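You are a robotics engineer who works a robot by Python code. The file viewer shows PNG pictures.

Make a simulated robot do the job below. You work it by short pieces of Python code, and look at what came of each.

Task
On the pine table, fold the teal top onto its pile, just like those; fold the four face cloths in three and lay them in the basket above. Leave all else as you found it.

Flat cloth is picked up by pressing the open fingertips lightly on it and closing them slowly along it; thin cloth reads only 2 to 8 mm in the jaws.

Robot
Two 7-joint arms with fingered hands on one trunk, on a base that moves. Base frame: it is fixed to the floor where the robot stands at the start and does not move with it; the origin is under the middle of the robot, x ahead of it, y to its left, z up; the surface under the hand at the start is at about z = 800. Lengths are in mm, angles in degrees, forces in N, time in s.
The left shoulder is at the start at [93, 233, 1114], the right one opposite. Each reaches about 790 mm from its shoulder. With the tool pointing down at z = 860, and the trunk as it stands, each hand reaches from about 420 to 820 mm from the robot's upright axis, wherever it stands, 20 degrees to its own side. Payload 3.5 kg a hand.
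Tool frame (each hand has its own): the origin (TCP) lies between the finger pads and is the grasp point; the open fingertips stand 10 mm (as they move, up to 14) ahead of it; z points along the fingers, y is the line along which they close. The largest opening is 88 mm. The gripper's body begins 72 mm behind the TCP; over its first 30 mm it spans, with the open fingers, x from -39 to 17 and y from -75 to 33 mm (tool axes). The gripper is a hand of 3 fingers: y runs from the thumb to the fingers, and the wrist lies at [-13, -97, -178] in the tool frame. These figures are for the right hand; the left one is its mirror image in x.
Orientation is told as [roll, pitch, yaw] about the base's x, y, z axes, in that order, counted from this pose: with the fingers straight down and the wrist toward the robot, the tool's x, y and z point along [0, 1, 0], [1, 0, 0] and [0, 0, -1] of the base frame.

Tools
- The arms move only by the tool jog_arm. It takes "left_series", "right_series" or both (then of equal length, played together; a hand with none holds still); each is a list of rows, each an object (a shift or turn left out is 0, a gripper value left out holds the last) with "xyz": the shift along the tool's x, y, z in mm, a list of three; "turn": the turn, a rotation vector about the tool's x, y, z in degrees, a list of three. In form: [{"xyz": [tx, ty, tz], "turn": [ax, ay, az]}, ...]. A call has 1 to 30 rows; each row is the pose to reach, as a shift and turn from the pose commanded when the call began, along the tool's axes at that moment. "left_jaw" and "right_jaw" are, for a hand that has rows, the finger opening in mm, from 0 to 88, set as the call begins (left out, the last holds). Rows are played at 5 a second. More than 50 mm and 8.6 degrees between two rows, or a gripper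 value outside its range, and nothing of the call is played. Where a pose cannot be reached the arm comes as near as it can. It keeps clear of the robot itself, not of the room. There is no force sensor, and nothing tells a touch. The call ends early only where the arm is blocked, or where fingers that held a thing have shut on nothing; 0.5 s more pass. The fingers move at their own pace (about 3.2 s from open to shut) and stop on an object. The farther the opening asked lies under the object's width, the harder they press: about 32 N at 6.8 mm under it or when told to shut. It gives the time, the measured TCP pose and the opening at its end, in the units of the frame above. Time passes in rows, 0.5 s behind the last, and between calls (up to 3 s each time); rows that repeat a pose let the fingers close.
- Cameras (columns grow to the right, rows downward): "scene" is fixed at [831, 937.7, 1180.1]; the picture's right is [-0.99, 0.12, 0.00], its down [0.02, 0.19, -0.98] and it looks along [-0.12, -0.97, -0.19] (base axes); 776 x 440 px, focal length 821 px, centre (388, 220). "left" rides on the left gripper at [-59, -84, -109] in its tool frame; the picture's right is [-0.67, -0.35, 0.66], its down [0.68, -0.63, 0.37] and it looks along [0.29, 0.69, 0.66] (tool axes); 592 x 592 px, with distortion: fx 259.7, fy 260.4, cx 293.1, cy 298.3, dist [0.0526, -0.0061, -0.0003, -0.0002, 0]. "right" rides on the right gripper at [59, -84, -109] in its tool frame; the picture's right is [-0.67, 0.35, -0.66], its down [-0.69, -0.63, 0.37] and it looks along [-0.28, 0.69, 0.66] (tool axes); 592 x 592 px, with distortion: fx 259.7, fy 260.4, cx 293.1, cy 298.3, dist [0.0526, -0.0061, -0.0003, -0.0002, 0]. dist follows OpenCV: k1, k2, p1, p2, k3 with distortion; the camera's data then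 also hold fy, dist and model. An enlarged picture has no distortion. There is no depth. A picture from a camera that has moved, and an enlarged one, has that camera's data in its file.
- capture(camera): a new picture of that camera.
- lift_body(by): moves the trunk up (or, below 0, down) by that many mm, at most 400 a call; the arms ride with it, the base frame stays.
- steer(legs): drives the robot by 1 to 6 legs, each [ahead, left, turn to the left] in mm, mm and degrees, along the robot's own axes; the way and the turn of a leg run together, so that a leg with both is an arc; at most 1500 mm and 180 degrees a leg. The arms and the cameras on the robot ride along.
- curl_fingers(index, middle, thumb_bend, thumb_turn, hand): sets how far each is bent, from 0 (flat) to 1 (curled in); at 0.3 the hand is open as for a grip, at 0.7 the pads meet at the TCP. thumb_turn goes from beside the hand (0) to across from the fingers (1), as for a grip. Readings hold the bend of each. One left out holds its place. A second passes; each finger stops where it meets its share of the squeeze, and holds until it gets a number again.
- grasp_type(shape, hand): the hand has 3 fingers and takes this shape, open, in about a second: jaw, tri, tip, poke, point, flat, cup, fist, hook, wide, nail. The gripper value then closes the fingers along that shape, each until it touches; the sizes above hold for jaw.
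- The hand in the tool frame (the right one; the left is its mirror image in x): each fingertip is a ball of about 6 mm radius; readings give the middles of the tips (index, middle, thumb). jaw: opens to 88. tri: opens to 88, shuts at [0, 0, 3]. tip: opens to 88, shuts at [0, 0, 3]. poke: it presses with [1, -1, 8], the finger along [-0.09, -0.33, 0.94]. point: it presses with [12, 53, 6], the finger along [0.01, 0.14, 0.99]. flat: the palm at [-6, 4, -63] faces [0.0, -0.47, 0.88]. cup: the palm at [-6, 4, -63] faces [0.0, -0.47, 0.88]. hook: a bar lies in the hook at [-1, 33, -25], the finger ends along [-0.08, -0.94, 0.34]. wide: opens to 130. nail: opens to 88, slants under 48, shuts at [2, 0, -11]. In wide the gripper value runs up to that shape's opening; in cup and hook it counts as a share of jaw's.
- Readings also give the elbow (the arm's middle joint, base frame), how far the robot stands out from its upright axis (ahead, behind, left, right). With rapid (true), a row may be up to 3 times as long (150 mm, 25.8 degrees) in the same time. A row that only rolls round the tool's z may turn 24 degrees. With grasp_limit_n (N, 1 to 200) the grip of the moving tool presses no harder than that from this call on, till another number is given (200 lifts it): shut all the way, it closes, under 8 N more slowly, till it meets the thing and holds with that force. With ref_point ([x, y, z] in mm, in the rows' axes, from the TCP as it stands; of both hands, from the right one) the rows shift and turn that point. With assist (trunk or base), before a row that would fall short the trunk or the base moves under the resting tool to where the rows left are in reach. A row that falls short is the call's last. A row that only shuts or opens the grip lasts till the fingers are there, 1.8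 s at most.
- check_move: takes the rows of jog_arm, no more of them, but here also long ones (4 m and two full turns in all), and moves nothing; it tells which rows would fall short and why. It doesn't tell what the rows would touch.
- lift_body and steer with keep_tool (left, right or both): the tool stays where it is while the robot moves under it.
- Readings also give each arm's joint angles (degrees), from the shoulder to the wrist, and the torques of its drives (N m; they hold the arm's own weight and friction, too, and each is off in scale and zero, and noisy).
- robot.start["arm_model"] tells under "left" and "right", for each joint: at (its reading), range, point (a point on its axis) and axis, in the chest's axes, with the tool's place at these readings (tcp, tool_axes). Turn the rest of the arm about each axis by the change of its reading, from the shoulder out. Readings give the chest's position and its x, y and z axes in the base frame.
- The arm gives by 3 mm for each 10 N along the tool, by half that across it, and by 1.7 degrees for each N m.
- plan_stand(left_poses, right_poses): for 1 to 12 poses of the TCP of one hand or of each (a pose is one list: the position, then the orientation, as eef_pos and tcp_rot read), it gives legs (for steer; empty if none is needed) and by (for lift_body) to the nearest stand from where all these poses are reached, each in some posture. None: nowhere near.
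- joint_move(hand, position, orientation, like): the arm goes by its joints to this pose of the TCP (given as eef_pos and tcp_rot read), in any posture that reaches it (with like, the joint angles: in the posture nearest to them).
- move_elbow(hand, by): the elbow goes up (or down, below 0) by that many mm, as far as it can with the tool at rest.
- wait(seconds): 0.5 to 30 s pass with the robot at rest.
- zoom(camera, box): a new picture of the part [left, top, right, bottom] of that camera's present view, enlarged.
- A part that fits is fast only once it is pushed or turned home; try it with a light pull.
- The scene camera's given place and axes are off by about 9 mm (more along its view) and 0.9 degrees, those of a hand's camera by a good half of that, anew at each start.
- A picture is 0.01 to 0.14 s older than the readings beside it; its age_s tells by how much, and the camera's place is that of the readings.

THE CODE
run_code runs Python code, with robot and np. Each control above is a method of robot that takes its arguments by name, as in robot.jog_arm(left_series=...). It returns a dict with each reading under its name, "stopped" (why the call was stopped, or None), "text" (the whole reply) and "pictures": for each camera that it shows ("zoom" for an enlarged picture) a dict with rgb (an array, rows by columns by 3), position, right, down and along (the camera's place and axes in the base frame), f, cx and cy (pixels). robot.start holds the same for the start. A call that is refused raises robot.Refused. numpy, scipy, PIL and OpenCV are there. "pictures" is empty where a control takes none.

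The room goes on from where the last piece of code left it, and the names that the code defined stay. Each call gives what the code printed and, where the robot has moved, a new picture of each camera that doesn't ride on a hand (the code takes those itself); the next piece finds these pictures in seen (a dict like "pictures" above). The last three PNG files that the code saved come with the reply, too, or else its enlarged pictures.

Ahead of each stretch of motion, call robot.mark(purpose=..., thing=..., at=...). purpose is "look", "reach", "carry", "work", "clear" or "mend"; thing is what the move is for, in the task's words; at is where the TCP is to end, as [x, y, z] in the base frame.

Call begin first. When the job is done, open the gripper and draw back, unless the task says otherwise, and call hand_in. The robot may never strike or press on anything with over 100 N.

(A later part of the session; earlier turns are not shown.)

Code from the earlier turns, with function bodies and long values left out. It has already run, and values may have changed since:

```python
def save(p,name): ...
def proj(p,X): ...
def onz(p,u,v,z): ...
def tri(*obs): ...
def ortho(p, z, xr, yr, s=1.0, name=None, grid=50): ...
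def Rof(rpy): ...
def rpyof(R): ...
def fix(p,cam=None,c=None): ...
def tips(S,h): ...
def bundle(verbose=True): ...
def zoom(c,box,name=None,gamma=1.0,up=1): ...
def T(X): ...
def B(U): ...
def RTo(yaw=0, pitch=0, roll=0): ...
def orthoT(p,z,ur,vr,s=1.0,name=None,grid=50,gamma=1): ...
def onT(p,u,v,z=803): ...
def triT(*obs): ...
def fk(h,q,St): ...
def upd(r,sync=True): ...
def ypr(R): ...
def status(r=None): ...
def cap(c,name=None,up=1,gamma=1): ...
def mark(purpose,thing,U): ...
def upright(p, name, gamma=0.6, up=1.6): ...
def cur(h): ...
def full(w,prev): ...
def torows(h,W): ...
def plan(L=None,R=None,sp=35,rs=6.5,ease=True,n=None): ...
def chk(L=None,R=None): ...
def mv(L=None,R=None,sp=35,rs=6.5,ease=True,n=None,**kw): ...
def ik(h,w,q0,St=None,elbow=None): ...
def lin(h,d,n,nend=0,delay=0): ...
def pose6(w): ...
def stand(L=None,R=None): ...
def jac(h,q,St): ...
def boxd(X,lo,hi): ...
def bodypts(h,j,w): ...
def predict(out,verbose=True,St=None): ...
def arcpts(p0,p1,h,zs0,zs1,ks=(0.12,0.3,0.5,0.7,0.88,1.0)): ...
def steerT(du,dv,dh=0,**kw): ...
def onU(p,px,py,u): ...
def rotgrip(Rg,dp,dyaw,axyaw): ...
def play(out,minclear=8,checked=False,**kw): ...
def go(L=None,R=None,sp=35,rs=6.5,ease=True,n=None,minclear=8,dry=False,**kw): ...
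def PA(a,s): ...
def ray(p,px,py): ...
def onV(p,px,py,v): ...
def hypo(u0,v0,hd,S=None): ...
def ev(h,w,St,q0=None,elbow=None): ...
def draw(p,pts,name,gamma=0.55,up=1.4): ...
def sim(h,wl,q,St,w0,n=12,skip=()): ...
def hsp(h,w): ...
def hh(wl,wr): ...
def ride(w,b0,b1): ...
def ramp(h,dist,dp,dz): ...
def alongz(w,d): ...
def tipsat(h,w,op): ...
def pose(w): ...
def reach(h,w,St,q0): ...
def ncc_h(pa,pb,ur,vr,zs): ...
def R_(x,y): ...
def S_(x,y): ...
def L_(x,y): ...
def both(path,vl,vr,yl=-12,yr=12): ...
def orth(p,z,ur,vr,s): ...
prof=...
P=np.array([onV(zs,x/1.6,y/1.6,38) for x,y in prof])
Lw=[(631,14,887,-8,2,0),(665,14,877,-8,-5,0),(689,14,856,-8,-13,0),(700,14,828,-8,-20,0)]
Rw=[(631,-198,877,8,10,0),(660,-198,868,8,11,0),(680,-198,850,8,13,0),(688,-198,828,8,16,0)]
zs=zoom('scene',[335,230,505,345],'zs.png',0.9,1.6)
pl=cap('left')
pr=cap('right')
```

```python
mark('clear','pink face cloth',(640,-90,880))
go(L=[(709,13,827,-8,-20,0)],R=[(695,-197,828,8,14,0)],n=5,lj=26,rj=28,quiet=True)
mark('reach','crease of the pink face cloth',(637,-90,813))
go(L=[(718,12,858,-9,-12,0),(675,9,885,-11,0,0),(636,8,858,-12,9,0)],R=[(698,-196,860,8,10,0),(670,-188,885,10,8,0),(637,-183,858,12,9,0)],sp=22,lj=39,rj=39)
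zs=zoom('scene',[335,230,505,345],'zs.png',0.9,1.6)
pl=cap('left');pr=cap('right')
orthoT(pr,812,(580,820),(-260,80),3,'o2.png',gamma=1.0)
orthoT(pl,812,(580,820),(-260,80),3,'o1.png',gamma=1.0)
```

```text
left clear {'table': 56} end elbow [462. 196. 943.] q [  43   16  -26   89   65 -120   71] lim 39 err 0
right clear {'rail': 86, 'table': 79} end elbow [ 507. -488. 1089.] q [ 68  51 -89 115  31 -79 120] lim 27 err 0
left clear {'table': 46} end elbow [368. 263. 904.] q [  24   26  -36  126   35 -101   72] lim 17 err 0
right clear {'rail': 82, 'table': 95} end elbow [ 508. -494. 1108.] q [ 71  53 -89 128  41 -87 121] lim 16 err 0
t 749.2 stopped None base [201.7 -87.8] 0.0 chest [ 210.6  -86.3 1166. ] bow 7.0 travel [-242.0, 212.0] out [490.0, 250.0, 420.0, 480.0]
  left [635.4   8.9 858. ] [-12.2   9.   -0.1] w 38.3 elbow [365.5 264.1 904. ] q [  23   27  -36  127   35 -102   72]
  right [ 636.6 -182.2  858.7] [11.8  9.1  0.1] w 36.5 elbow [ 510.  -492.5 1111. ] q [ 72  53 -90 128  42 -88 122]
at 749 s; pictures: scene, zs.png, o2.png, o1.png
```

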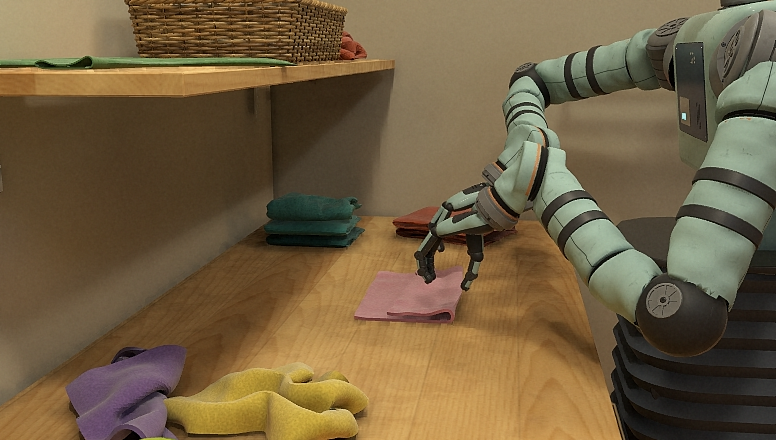

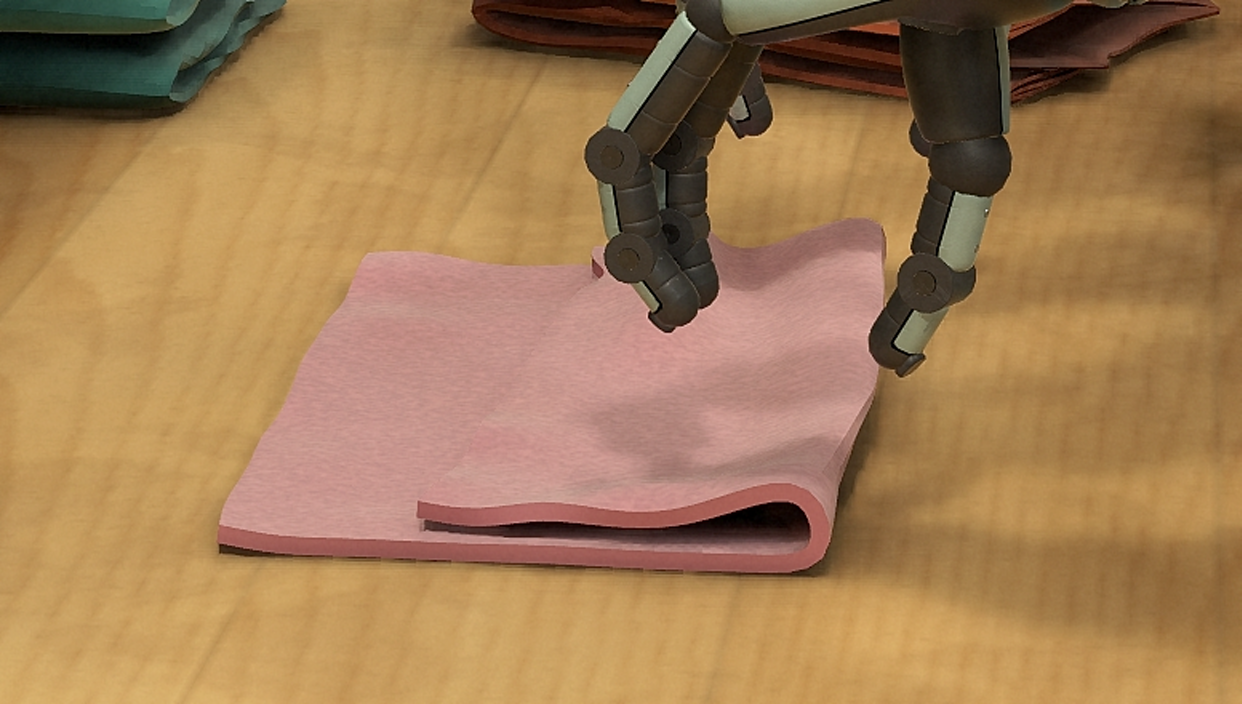

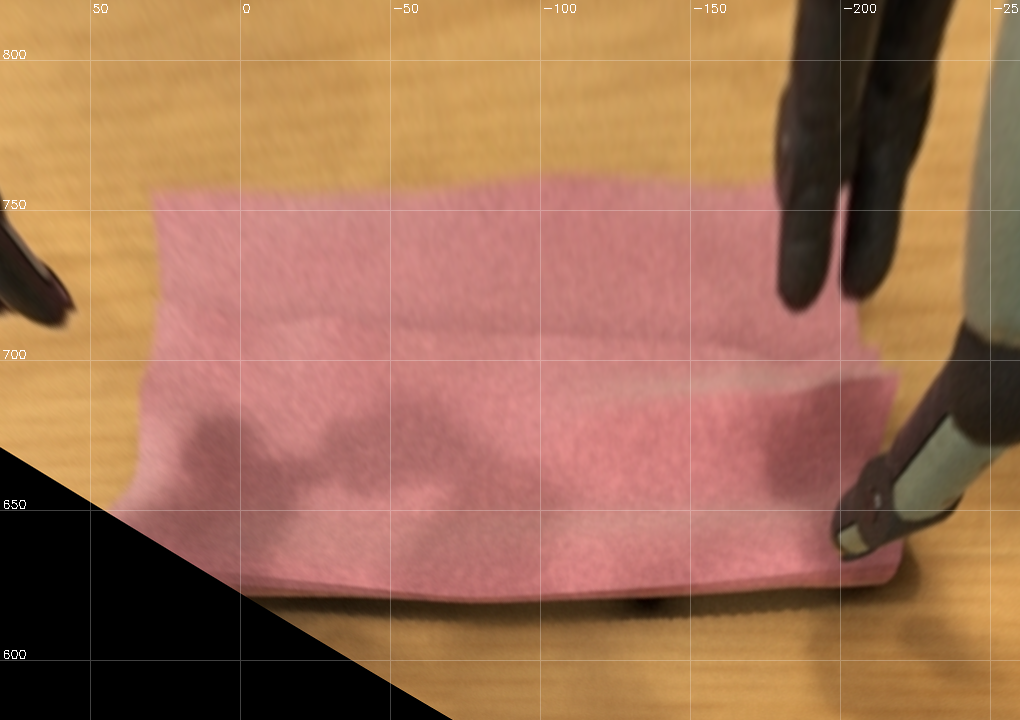

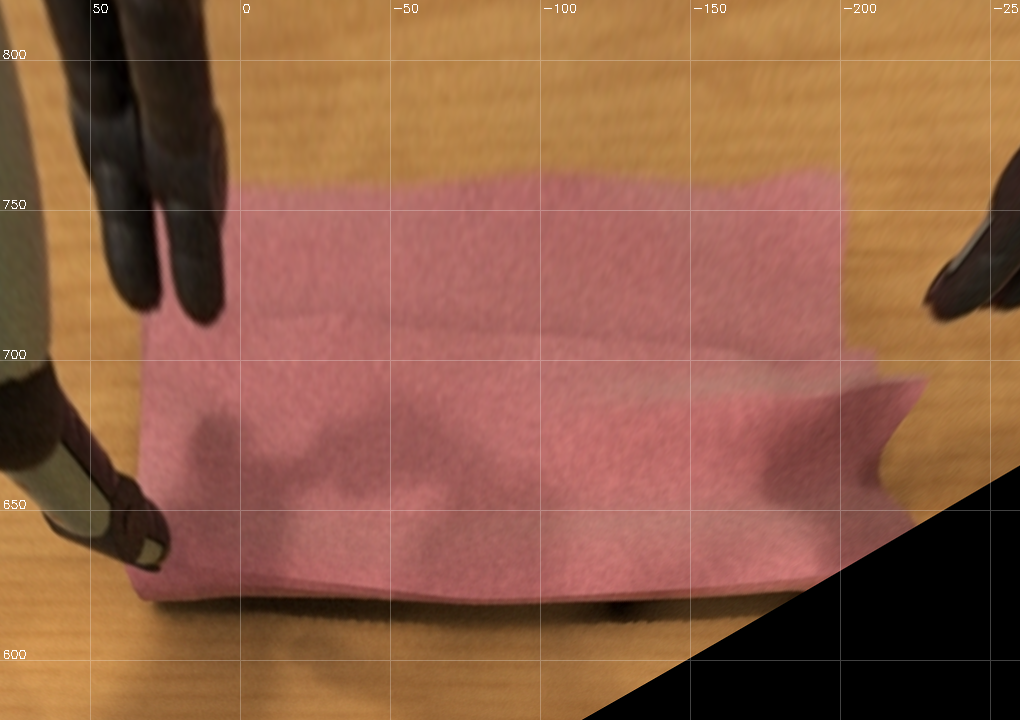

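```python
GL=(636.5,7,813,-12,10,0);GR=(640,-182,813,12,10,0)
go(L=[GL],R=[GR],sp=12,quiet=True)
play({'left':lin('left',[4,-1,-2.5,0,14],7,3),'right':lin('right',[4,1,-2.5,0,14],7,3)},lj=0,rj=0,lim=18,quiet=True)
mark('carry','pink face cloth to the basket',(935,-113,1225))
go(L=[(646,6,850,-12,22,0),(668,2,920,-12,20,0),(695,-4,1000,-12,22,0)],R=[(648,-181,850,12,22,0),(668,-185,920,12,20,0),(695,-191,1000,12,22,0)],sp=22)
```

```text
left clear {'table': 51} end elbow [353. 272. 902.] q [ 21  28 -41 121  26 -89  71] lim 18 err 0
right clear {'rail': 84, 'table': 63} end elbow [ 504. -486. 1082.] q [ 67  50 -93 121  32 -83 122] lim 17 err 0
left clear {'table': 51} end elbow [441. 228. 937.] q [  39   22  -26  128   42 -111   71] lim 15 err 0
right clear {'rail': 66, 'table': 70} end elbow [ 497. -514. 1185.] q [ 83  63 -80 131  48 -84 116] lim 12 err 0
t 755.3 stopped None base [201.7 -87.8] 0.0 chest [ 211.5  -86.8 1166.3] bow 7.0 travel [-242.0, 212.0] out [520.0, 250.0, 380.0, 500.0]
  left [ 695.7   -4.2 1000.4] [-12.   22.1   0. ] w 0.0 elbow [442.7 228.  936. ] q [  39   22  -26  129   43 -113   72]
  right [ 694.8 -191.  1000.7] [12.1 22.  -0. ] w 0.0 elbow [ 500.7 -515.8 1183. ] q [ 82  63 -79 133  48 -86 116]
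at 755 s; pictures: scene
```

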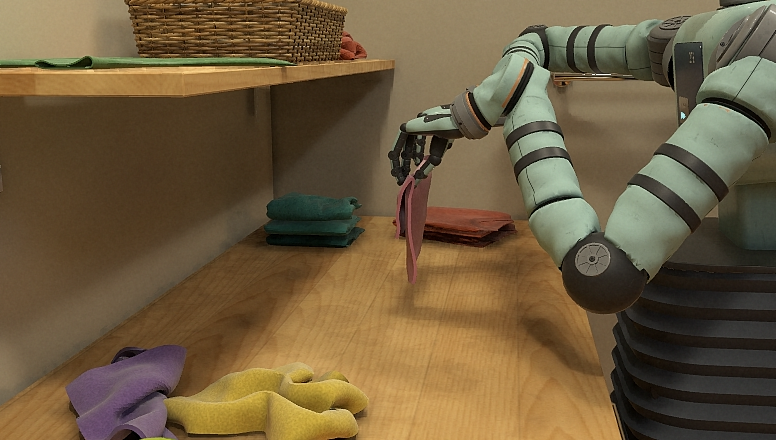

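```python
zs=zoom('scene',[345,150,465,300],'zs.png',0.8,1.8)
pl=cap('left','pl.png',1.5,0.9);pr=cap('right','pr.png',1.5,0.9)
```

```text
at 757 s; pictures: zs.png, pl.png, pr.png
```

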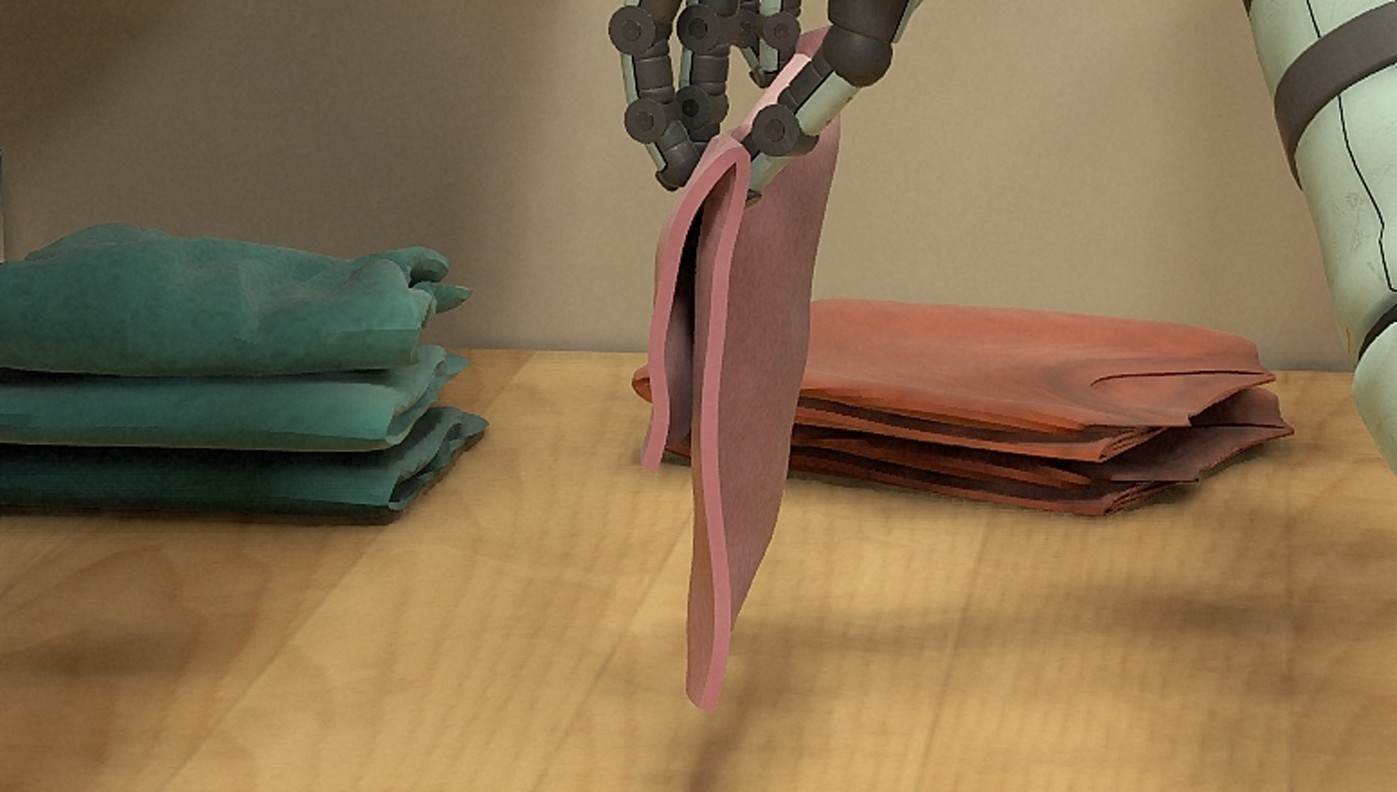

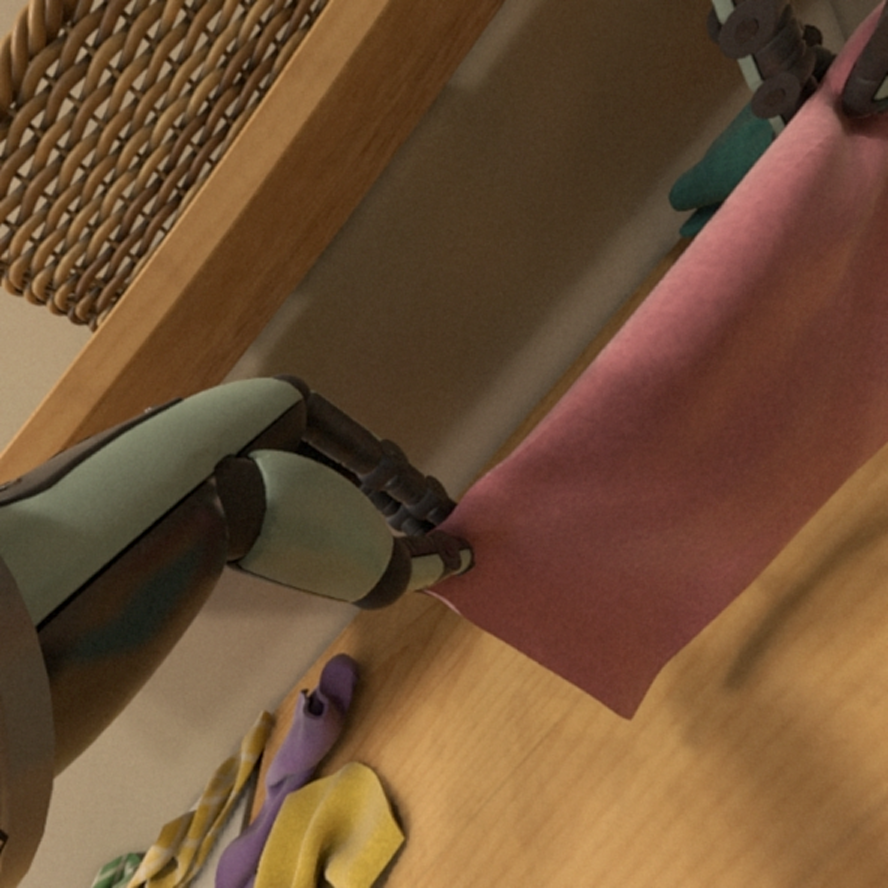

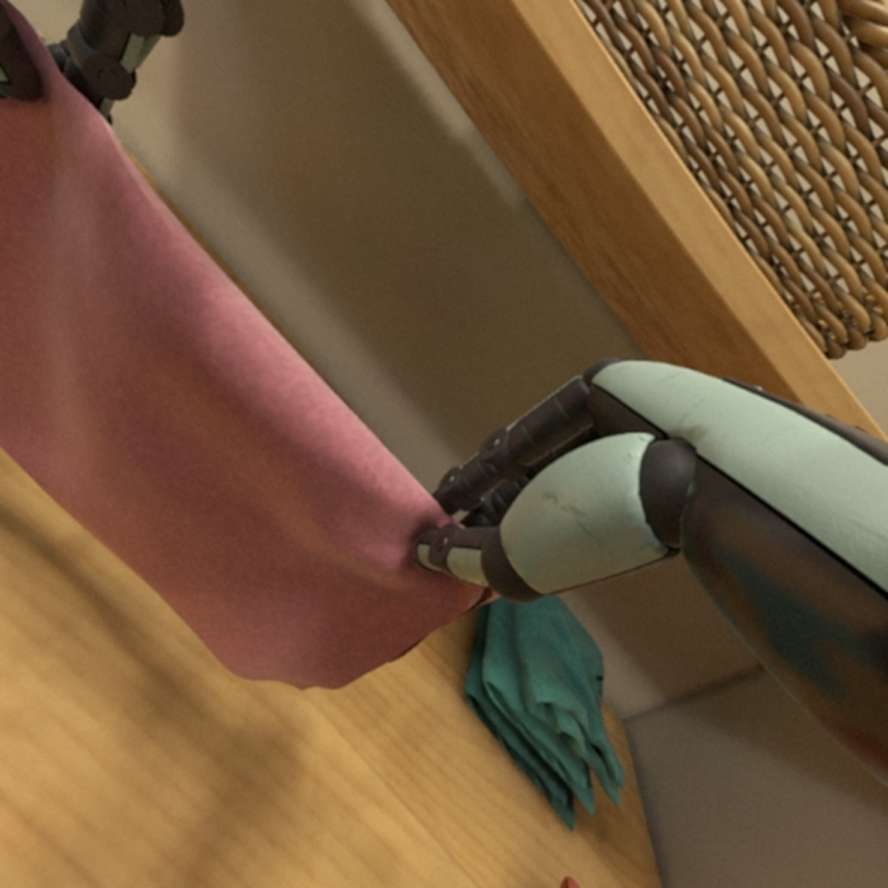

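```python
print('LB',triT((zs,708/1.8,710/1.8),(pl,631/1.5,719/1.5)))
print('mid',triT((zs,688/1.8,695/1.8),(pl,668/1.5,660/1.5)))
for nm,(x,y) in dict(apex=(735,150),flap=(650,468)).items(): print(nm,onV(zs,x/1.8,y/1.8,24).round(0))
print('kink',[onU(pr,235/1.5,675/1.5,u).round(0) for u in (685,692,700)],triT((zs,770/1.8,540/1.8),(pr,235/1.5,675/1.5)))
rise=[(720,1150,36),(748,1325,50),(780,1425,55)]
inn=[(870,1428,56),(930,1418,54),(952,1368,46)]
fold=[(946,1346,44),(926,1325,38),(894,1297,30),(867,1277,24),(886,1263,20),(911,1247,19),(930,1227,19),(940,1221,19)]
L,R=both(rise+inn+fold,-14,-201)
go(L=L,R=R,sp=40,rs=6,minclear=6,dry=True)
```

```text
LB (array([691.5,  18.7, 851.5]), [0.5, 0.5])
mid (array([701.2, -14.6, 845.8]), [0.3, 0.3])
apex [ 684.   24. 1005.]
flap [706.  24. 919.]
kink [array([ 685., -191.,  874.]), array([ 692., -193.,  862.]), array([ 700., -195.,  849.])] (array([ 699.8, -195.4,  846.5]), [1.5, 1.5])
left clear {'shelf': 95, 'back': 116, 'table': 72, 'bfront': 26, 'bback': 96, 'bleft': 32} end elbow [ 571.  127. 1209.] q [ 97  18 -16  43  52 -84  38] lim 14 err 0
right clear {'wall': 114, 'rail': 65, 'shelf': 95, 'back': 116, 'bfront': 26, 'bback': 96, 'bright': 38} end elbow [ 554. -372. 1272.] q [108  39 -69  48  92 -64  43] lim 10 err 0
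at 757 s; pictures: scene
```

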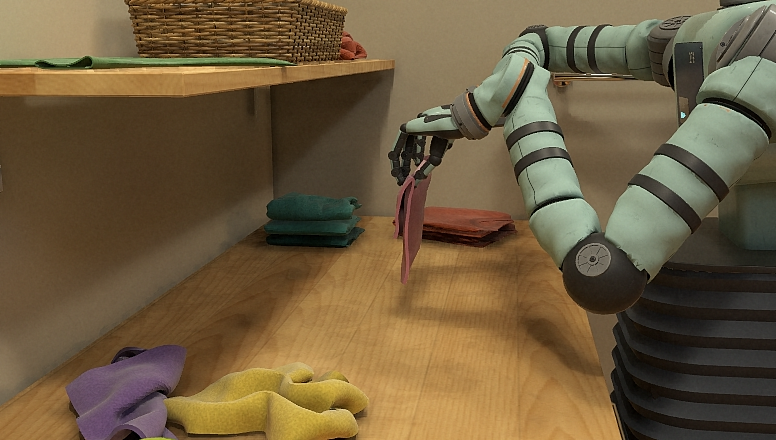

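```python
rise=[(720,1150,36),(748,1325,50),(785,1424,55)]
inn=[(870,1426,56),(925,1416,54),(946,1372,47),(945,1348,44)]
L,R=both(rise+inn,-13,-200)
go(L=L,R=R,sp=[45,45,42,35,28,22,16],rs=6,minclear=6)
fold=[(926,1324,38),(895,1298,30),(868,1281,22),(887,1267,17),(911,1250,15),(929,1230,14),(940,1223,15)]
L,R=both(fold,-13,-200)
go(L=L,R=R,sp=14,rs=4,minclear=6,dry=True)
```

```text
left clear {'shelf': 95, 'table': 72, 'bfront': 100, 'bleft': 107} end elbow [ 570.  148. 1220.] q [ 98  23 -16  54  41 -68  38] lim 14 err 0
right clear {'wall': 115, 'rail': 66, 'shelf': 95, 'bfront': 100, 'bright': 110} end elbow [ 538. -400. 1297.] q [111  46 -67  58  69 -48  54] lim 10 err 0
t 762.9 stopped None base [201.7 -87.8] 0.0 chest [ 213.1  -86.6 1165.9] bow 7.1 travel [-242.0, 212.0] out [760.0, 250.0, 310.0, 390.0]
  left [ 944.5  -12.6 1348.6] [-12.1  43.8   0. ] w 0.0 elbow [ 570.2  147.7 1218. ] q [ 98  23 -15  56  41 -70  38]
  right [ 945.1 -199.5 1348.5] [12.1 44.   0. ] w 0.0 elbow [ 537.5 -403.2 1296. ] q [111  46 -66  60  68 -50  55]
left clear {'shelf': 115, 'back': 112, 'bfront': 35, 'bback': 92, 'bleft': 40} end elbow [ 568.  114. 1233.] q [102  17 -14  34  53 -85  35] lim 31 err 0
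right clear {'shelf': 115, 'back': 112, 'bfront': 35, 'bback': 92, 'bright': 47} end elbow [ 558. -351. 1276.] q [110  35 -67  40  96 -70  39] lim 37 err 0
at 763 s; pictures: scene
```

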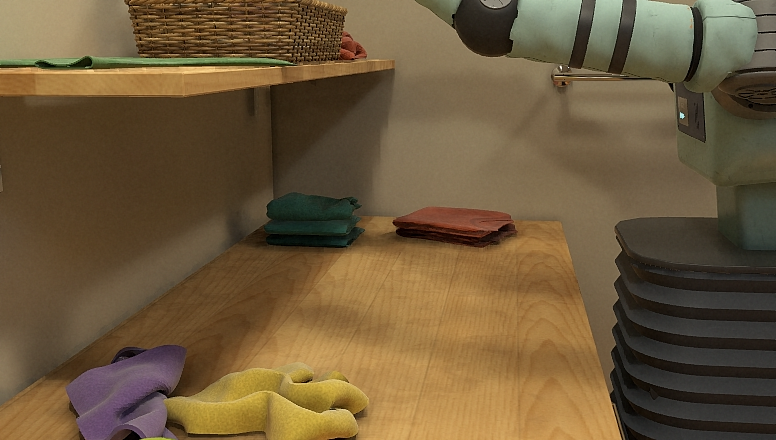

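```python
pl=cap('left','pl.png',1.5,0.9);pr=cap('right','pr.png',1.5,0.9)
```

```text
at 765 s; pictures: pl.png, pr.png
```

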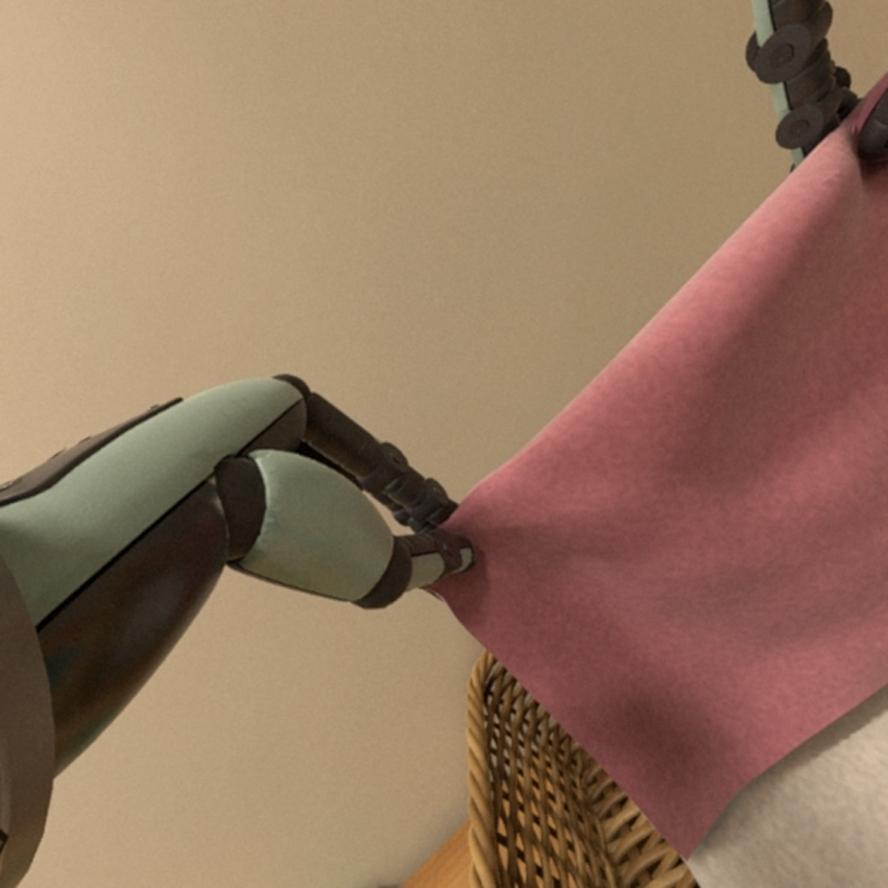

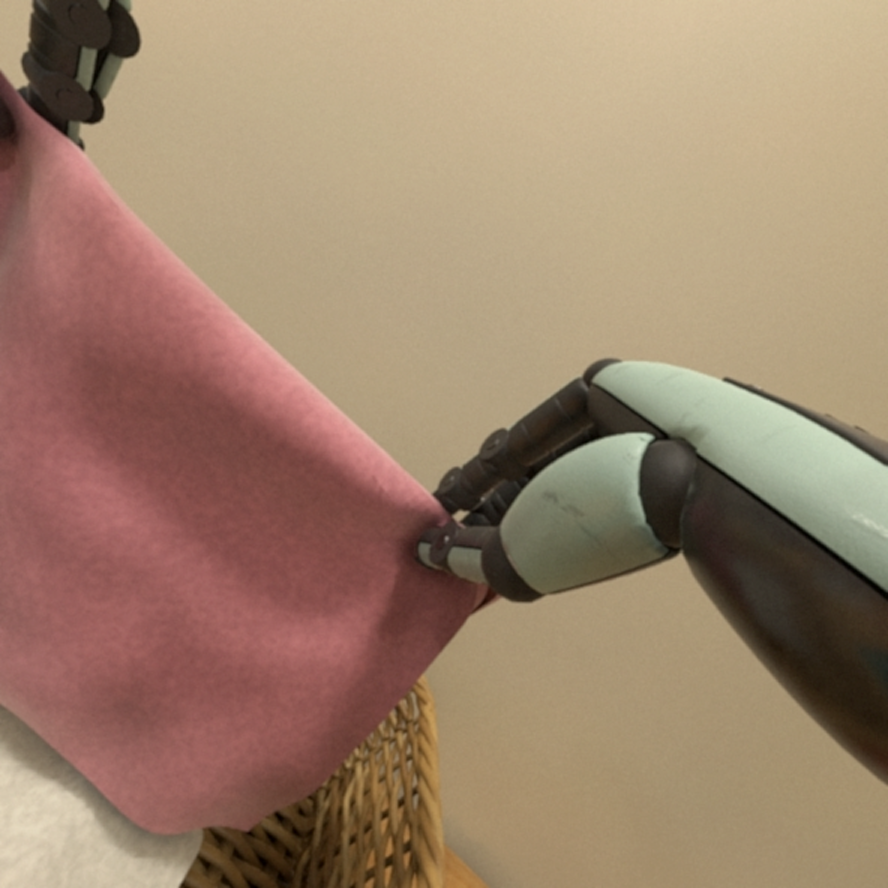

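```python
print(onT(pl,688/1.5,860/1.5,1199),onT(pl,880/1.5,688/1.5,1194),onT(pr,150/1.5,830/1.5,1195))
mark('work','fold the pink face cloth in three in the basket',[940,-107,1223])
L,R=both(fold,-13,-200)
go(L=L,R=R,sp=[14,14,14,12,12,12,8],rs=4,minclear=6)
pl=cap('left','pl.png',1.5,0.9);pr=cap('right','pr.png',1.5,0.9)
```

```text
[ 945.9    9.6 1199. ] [ 951.7  -84.5 1194. ] [ 948.5 -203.9 1195. ]
left clear {'shelf': 115, 'back': 112, 'bfront': 35, 'bback': 92, 'bleft': 40} end elbow [ 568.  114. 1233.] q [102  17 -14  34  53 -85  35] lim 31 err 0
right clear {'shelf': 115, 'back': 112, 'bfront': 35, 'bback': 92, 'bright': 47} end elbow [ 558. -351. 1276.] q [110  35 -67  40  96 -70  39] lim 37 err 0
t 769.2 stopped None base [201.7 -87.8] 0.0 chest [ 212.9  -86.5 1167. ] bow 7.1 travel [-242.0, 212.0] out [770.0, 250.0, 300.0, 340.0]
  left [ 940.5  -12.5 1223.7] [-12.   15.1  -0.2] w 0.0 elbow [ 567.   117.8 1231. ] q [102  18 -14  36  54 -87  36]
  right [ 940.  -199.2 1224. ] [12.2 15.1 -0.1] w 0.0 elbow [ 554.5 -355.  1279. ] q [110  36 -67  42  96 -70  40]
at 769 s; pictures: scene, pl.png, pr.png
```

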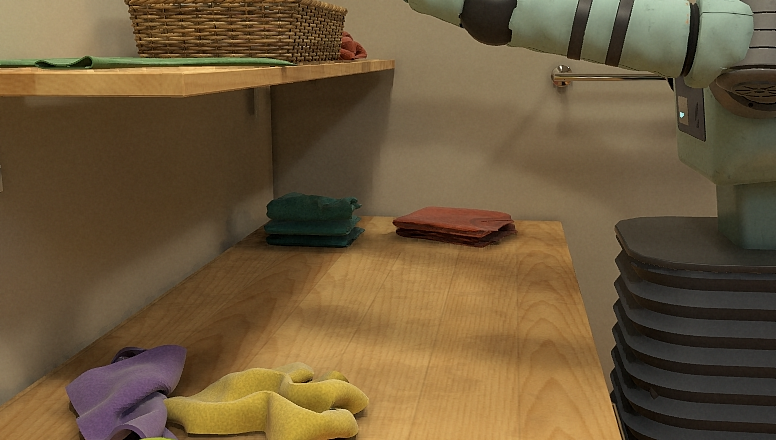

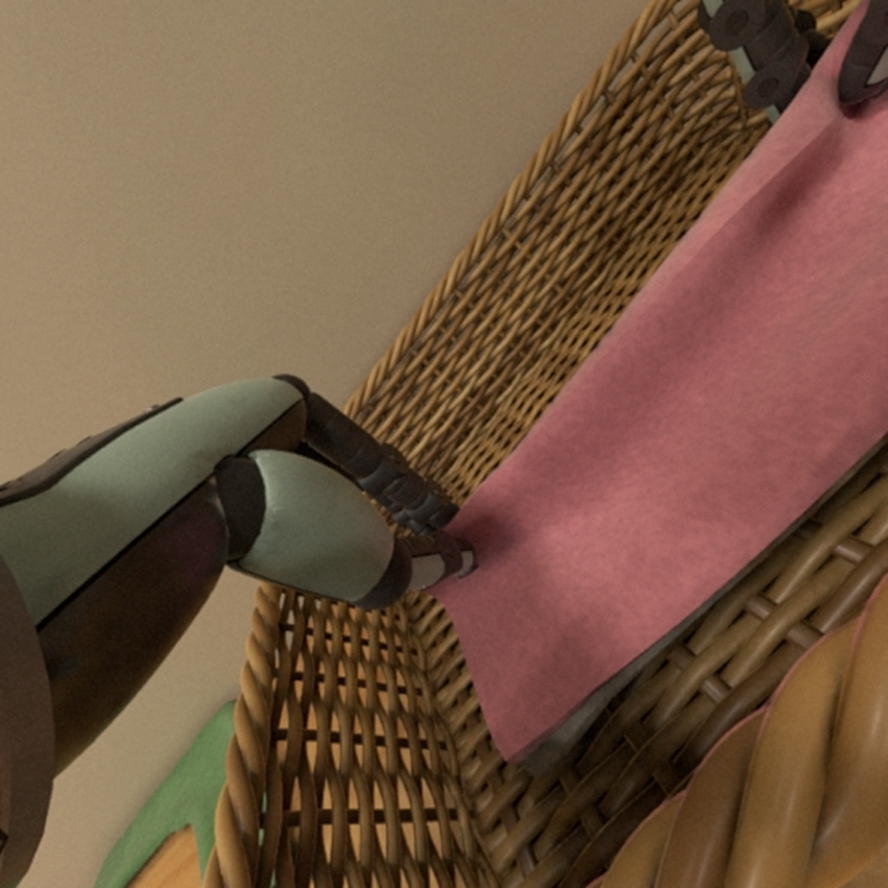

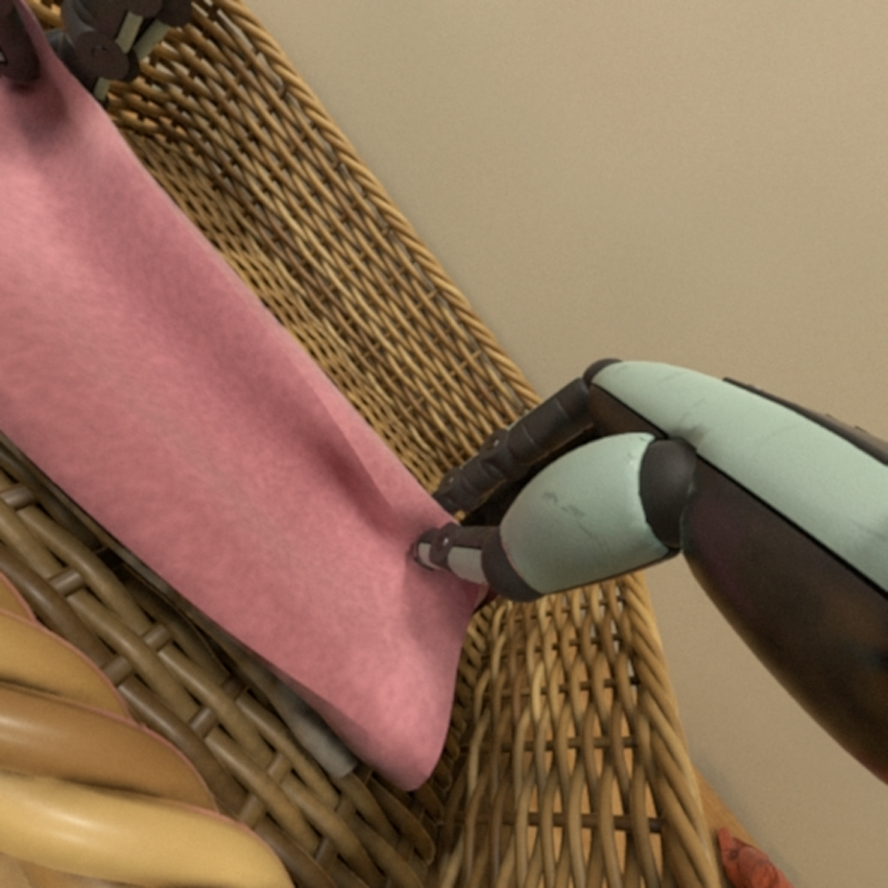

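```python
mark('clear','pink face cloth in the basket',[903,-107,1345])
play({'left':lin('left',[7,0,0,0,0],4,1),'right':lin('right',[7,0,0,0,0],4,1)},lj=34,rj=34,minclear=6,quiet=True)
L,R=both([(944,1262,20),(930,1310,24),(908,1345,22)],-13,-200)
go(L=L,R=R,sp=20,rs=4,minclear=6)
pl=cap('left','pl.png',1.5,0.9)
pr=cap('right','pr.png',1.5,0.9)
orthoT(pl,1205,(830,1080),(-300,70),2.0,'o1.png')
```

```text
left clear {'back': 107, 'bfront': 43, 'bback': 94, 'bleft': 49} end elbow [ 554.  115. 1289.] q [112  20 -13  36  55 -92  38] lim 27 err 0
right clear {'back': 107, 'bfront': 43, 'bback': 94, 'bright': 55} end elbow [ 535. -355. 1329.] q [119  39 -65  41  98 -75  41] lim 34 err 0
t 772.5 stopped None base [201.7 -87.8] 0.0 chest [ 212.4  -86.5 1166. ] bow 7.1 travel [-242.0, 212.0] out [750.0, 250.0, 300.0, 340.0]
  left [ 907.   -12.2 1345.4] [-12.2  22.1   0.3] w 34.8 elbow [ 553.9  116.3 1286. ] q [111  20 -11  38  55 -94  39]
  right [ 906.9 -199.6 1345.6] [12.1 21.9 -0.1] w 34.5 elbow [ 531.5 -358.2 1332. ] q [120  40 -66  43  99 -76  42]
at 772 s; pictures: scene, pl.png, pr.png, o1.png
```

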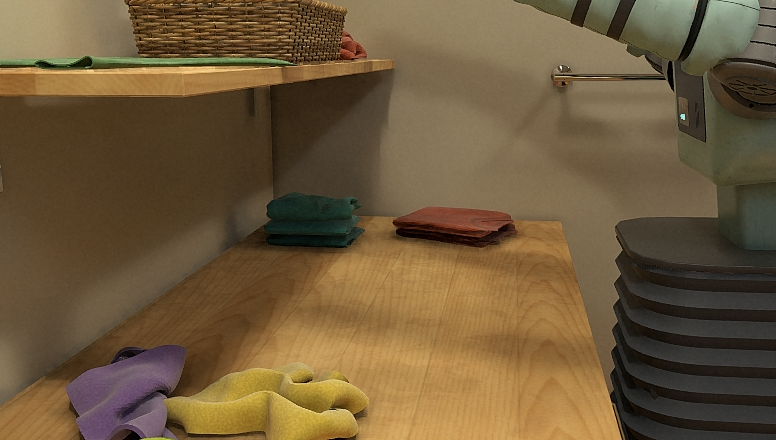

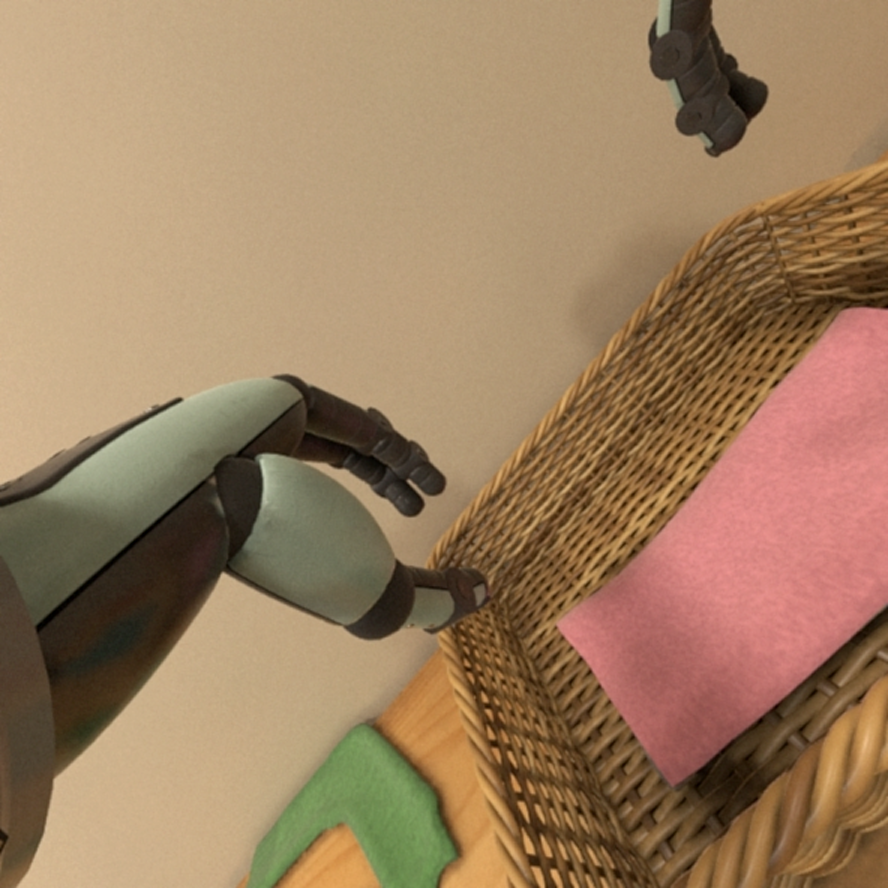

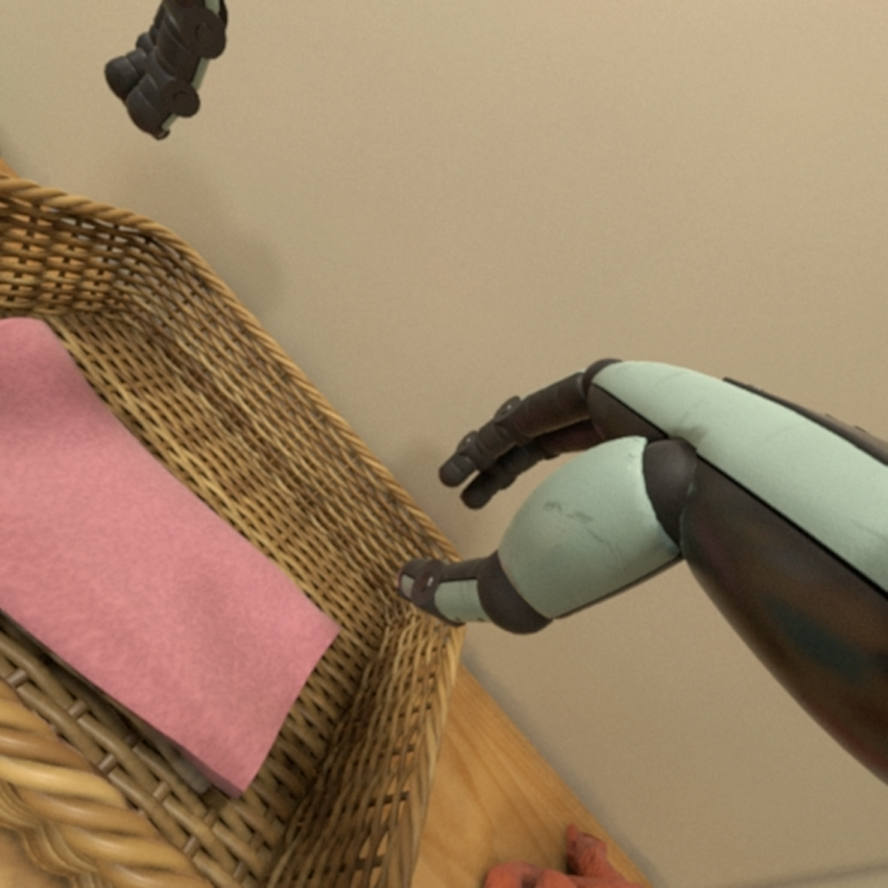

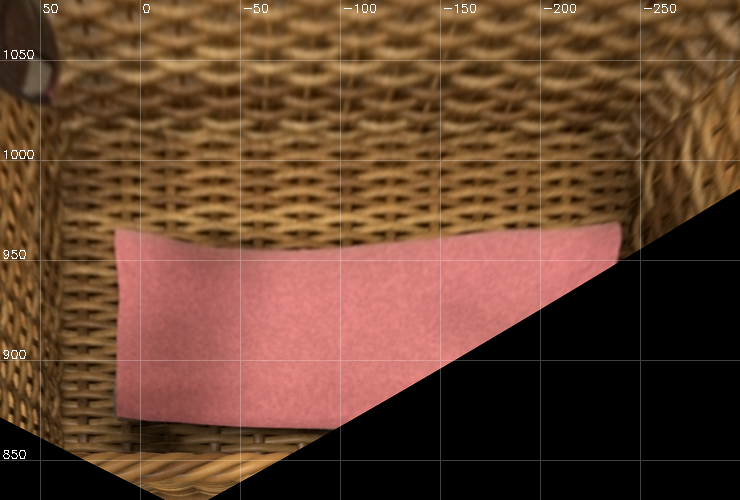

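```python
print('far left',triT((pl,556/1.5,625/1.5),(pr,42/1.5,319/1.5)))
print('far right',triT((pl,845/1.5,309/1.5),(pr,341/1.5,629/1.5)))
zz=np.arange(1190,1225,1.0)
for ur,vr in [((885,905),(-115,-95)),((905,925),(-130,-90)),((925,945),(-130,-90)),((925,945),(-70,-40)),((925,945),(-175,-145))]:
    r=ncc_h(pl,pr,ur,vr,zz);print(ur,vr,zz[np.argmax(r)],round(float(np.max(r)),2))
print([onT(pl,672/1.5,785/1.5,z).round(0) for z in (1200,1208)],[onT(pr,238/1.5,797/1.5,z).round(0) for z in (1200,1208)])
```

```text
far left (array([ 962. ,   11.9, 1207.7]), [0.0, 0.0])
far right (array([ 961.7, -233.3, 1211.8]), [0.2, 0.2])
(885, 905) (-115, -95) 1200.0 0.83
(905, 925) (-130, -90) 1199.0 0.75
(925, 945) (-130, -90) 1201.0 0.68
(925, 945) (-70, -40) 1220.0 0.78
(925, 945) (-175, -145) 1201.0 0.79
[array([ 874.,   13., 1200.]), array([ 871.,   10., 1208.])] [array([ 878., -239., 1200.]), array([ 874., -236., 1208.])]
at 772 s; pictures: none, as the robot has not moved
```

```python
mark('reach','yellow face cloth',[800,240,830])
L,R=both([(795,1315,24),(750,1200,17),(735,1010,6)],-13,-200)
go(L=L,R=R,sp=45)
steerT(-50,390,0)
pl=cap('left','pl.png',1.5,0.9)
pr=cap('right','pr.png',1.5,0.9)
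```

```text
left clear {'shelf': 44, 'table': 102, 'bfront': 53, 'bleft': 77} end elbow [495. 178. 972.] q [  51   14  -18  110   63 -131   75] lim 12 err 0
right clear {'rail': 103, 'shelf': 44, 'bfront': 53, 'bright': 87} end elbow [ 512. -496. 1224.] q [ 93  62 -82 115  74 -74  95] lim 27 err 0
t 776.2 stopped None base [201.7 -87.8] 0.0 chest [ 211.8  -86.7 1166.6] bow 7.0 travel [-242.0, 212.0] out [590.0, 250.0, 370.0, 480.0]
  left [ 735.3  -12.4 1011. ] [-11.9   5.9   0. ] w 34.8 elbow [506.8 213.3 998. ] q [  54   23  -25  111   68 -126   81]
  right [ 735.1 -199.7 1010.7] [12.   5.9 -0.1] w 34.5 elbow [ 511.  -496.4 1226. ] q [ 94  62 -82 116  74 -74  96]
t 779.2 stopped None base [150.2 310.4] 0.5 chest [ 160.1  309.9 1166.7] bow 7.0 travel [-243.0, 212.0] out [590.0, 250.0, 370.0, 480.0]
  left [ 682.9  389.1 1010.2] [-11.4   5.9   0. ] w 34.8 elbow [451.4 611.8 997. ] q [  54   23  -25  111   68 -126   81]
  right [ 684.6  202.4 1010.9] [12.6  5.9 -0.1] w 34.5 elbow [ 463.9  -97.8 1226. ] q [ 94  61 -82 115  74 -74  96]
at 779 s; pictures: scene, pl.png, pr.png
```

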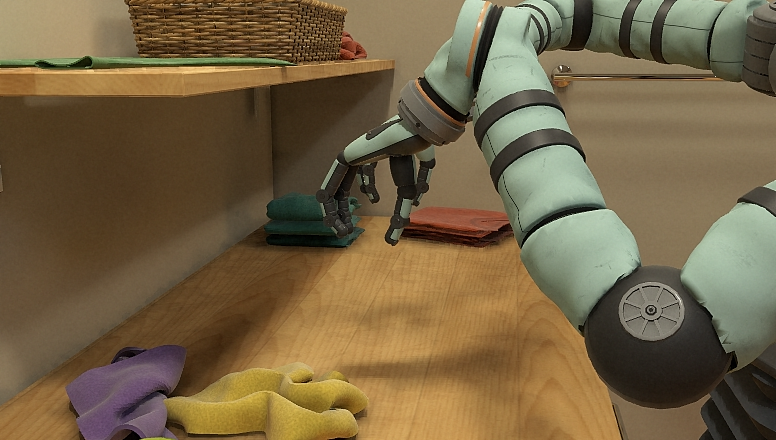

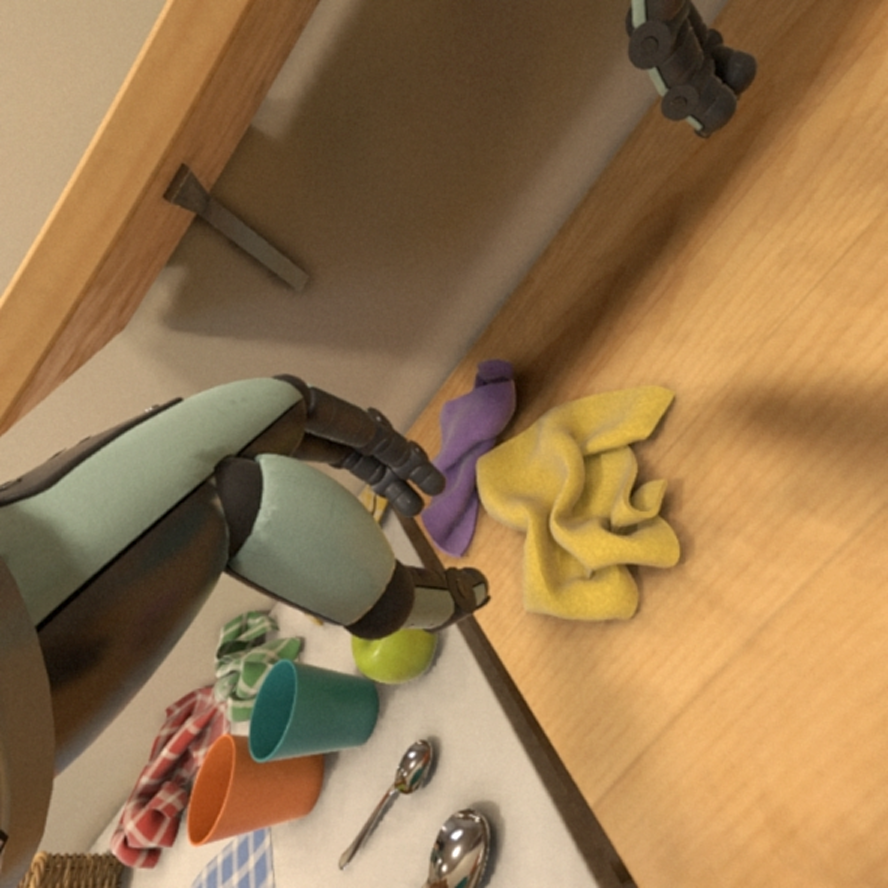

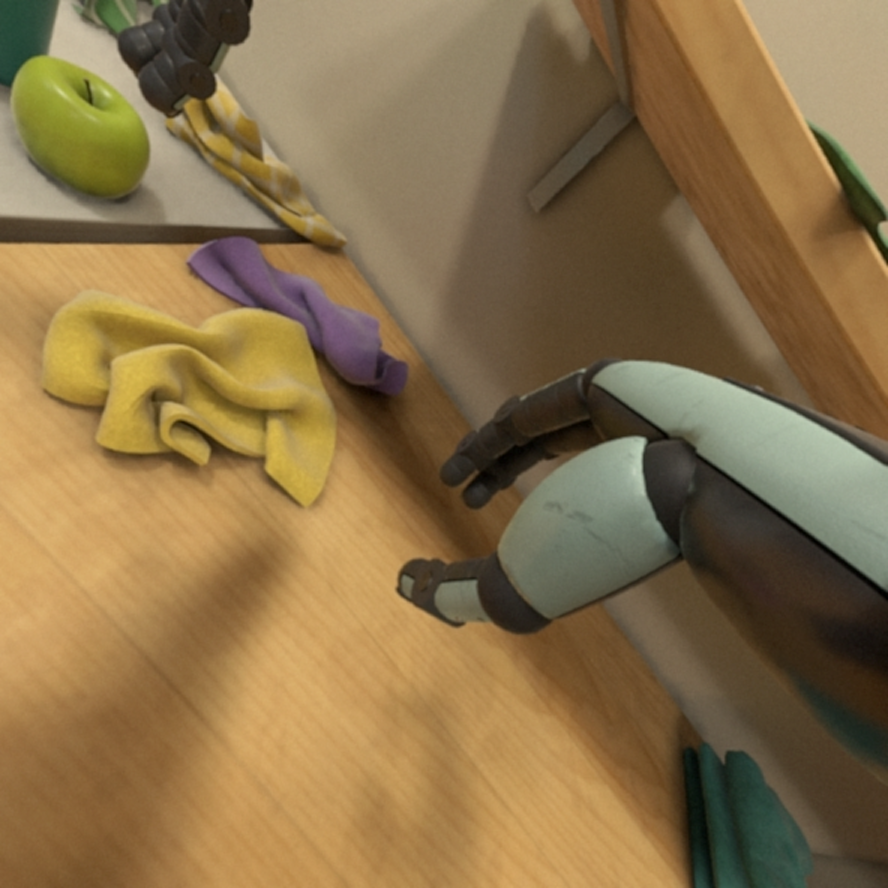

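```python
zl=zoom('left',[305,245,475,425],'zl.png',1.1,1.8)
zr=zoom('right',[20,160,230,350],'zr.png',1.1,1.8)
zy=zoom('scene',[155,350,385,440],'zy.png',0.9,1.8)
```

```text
at 779 s; pictures: zl.png, zr.png, zy.png
```

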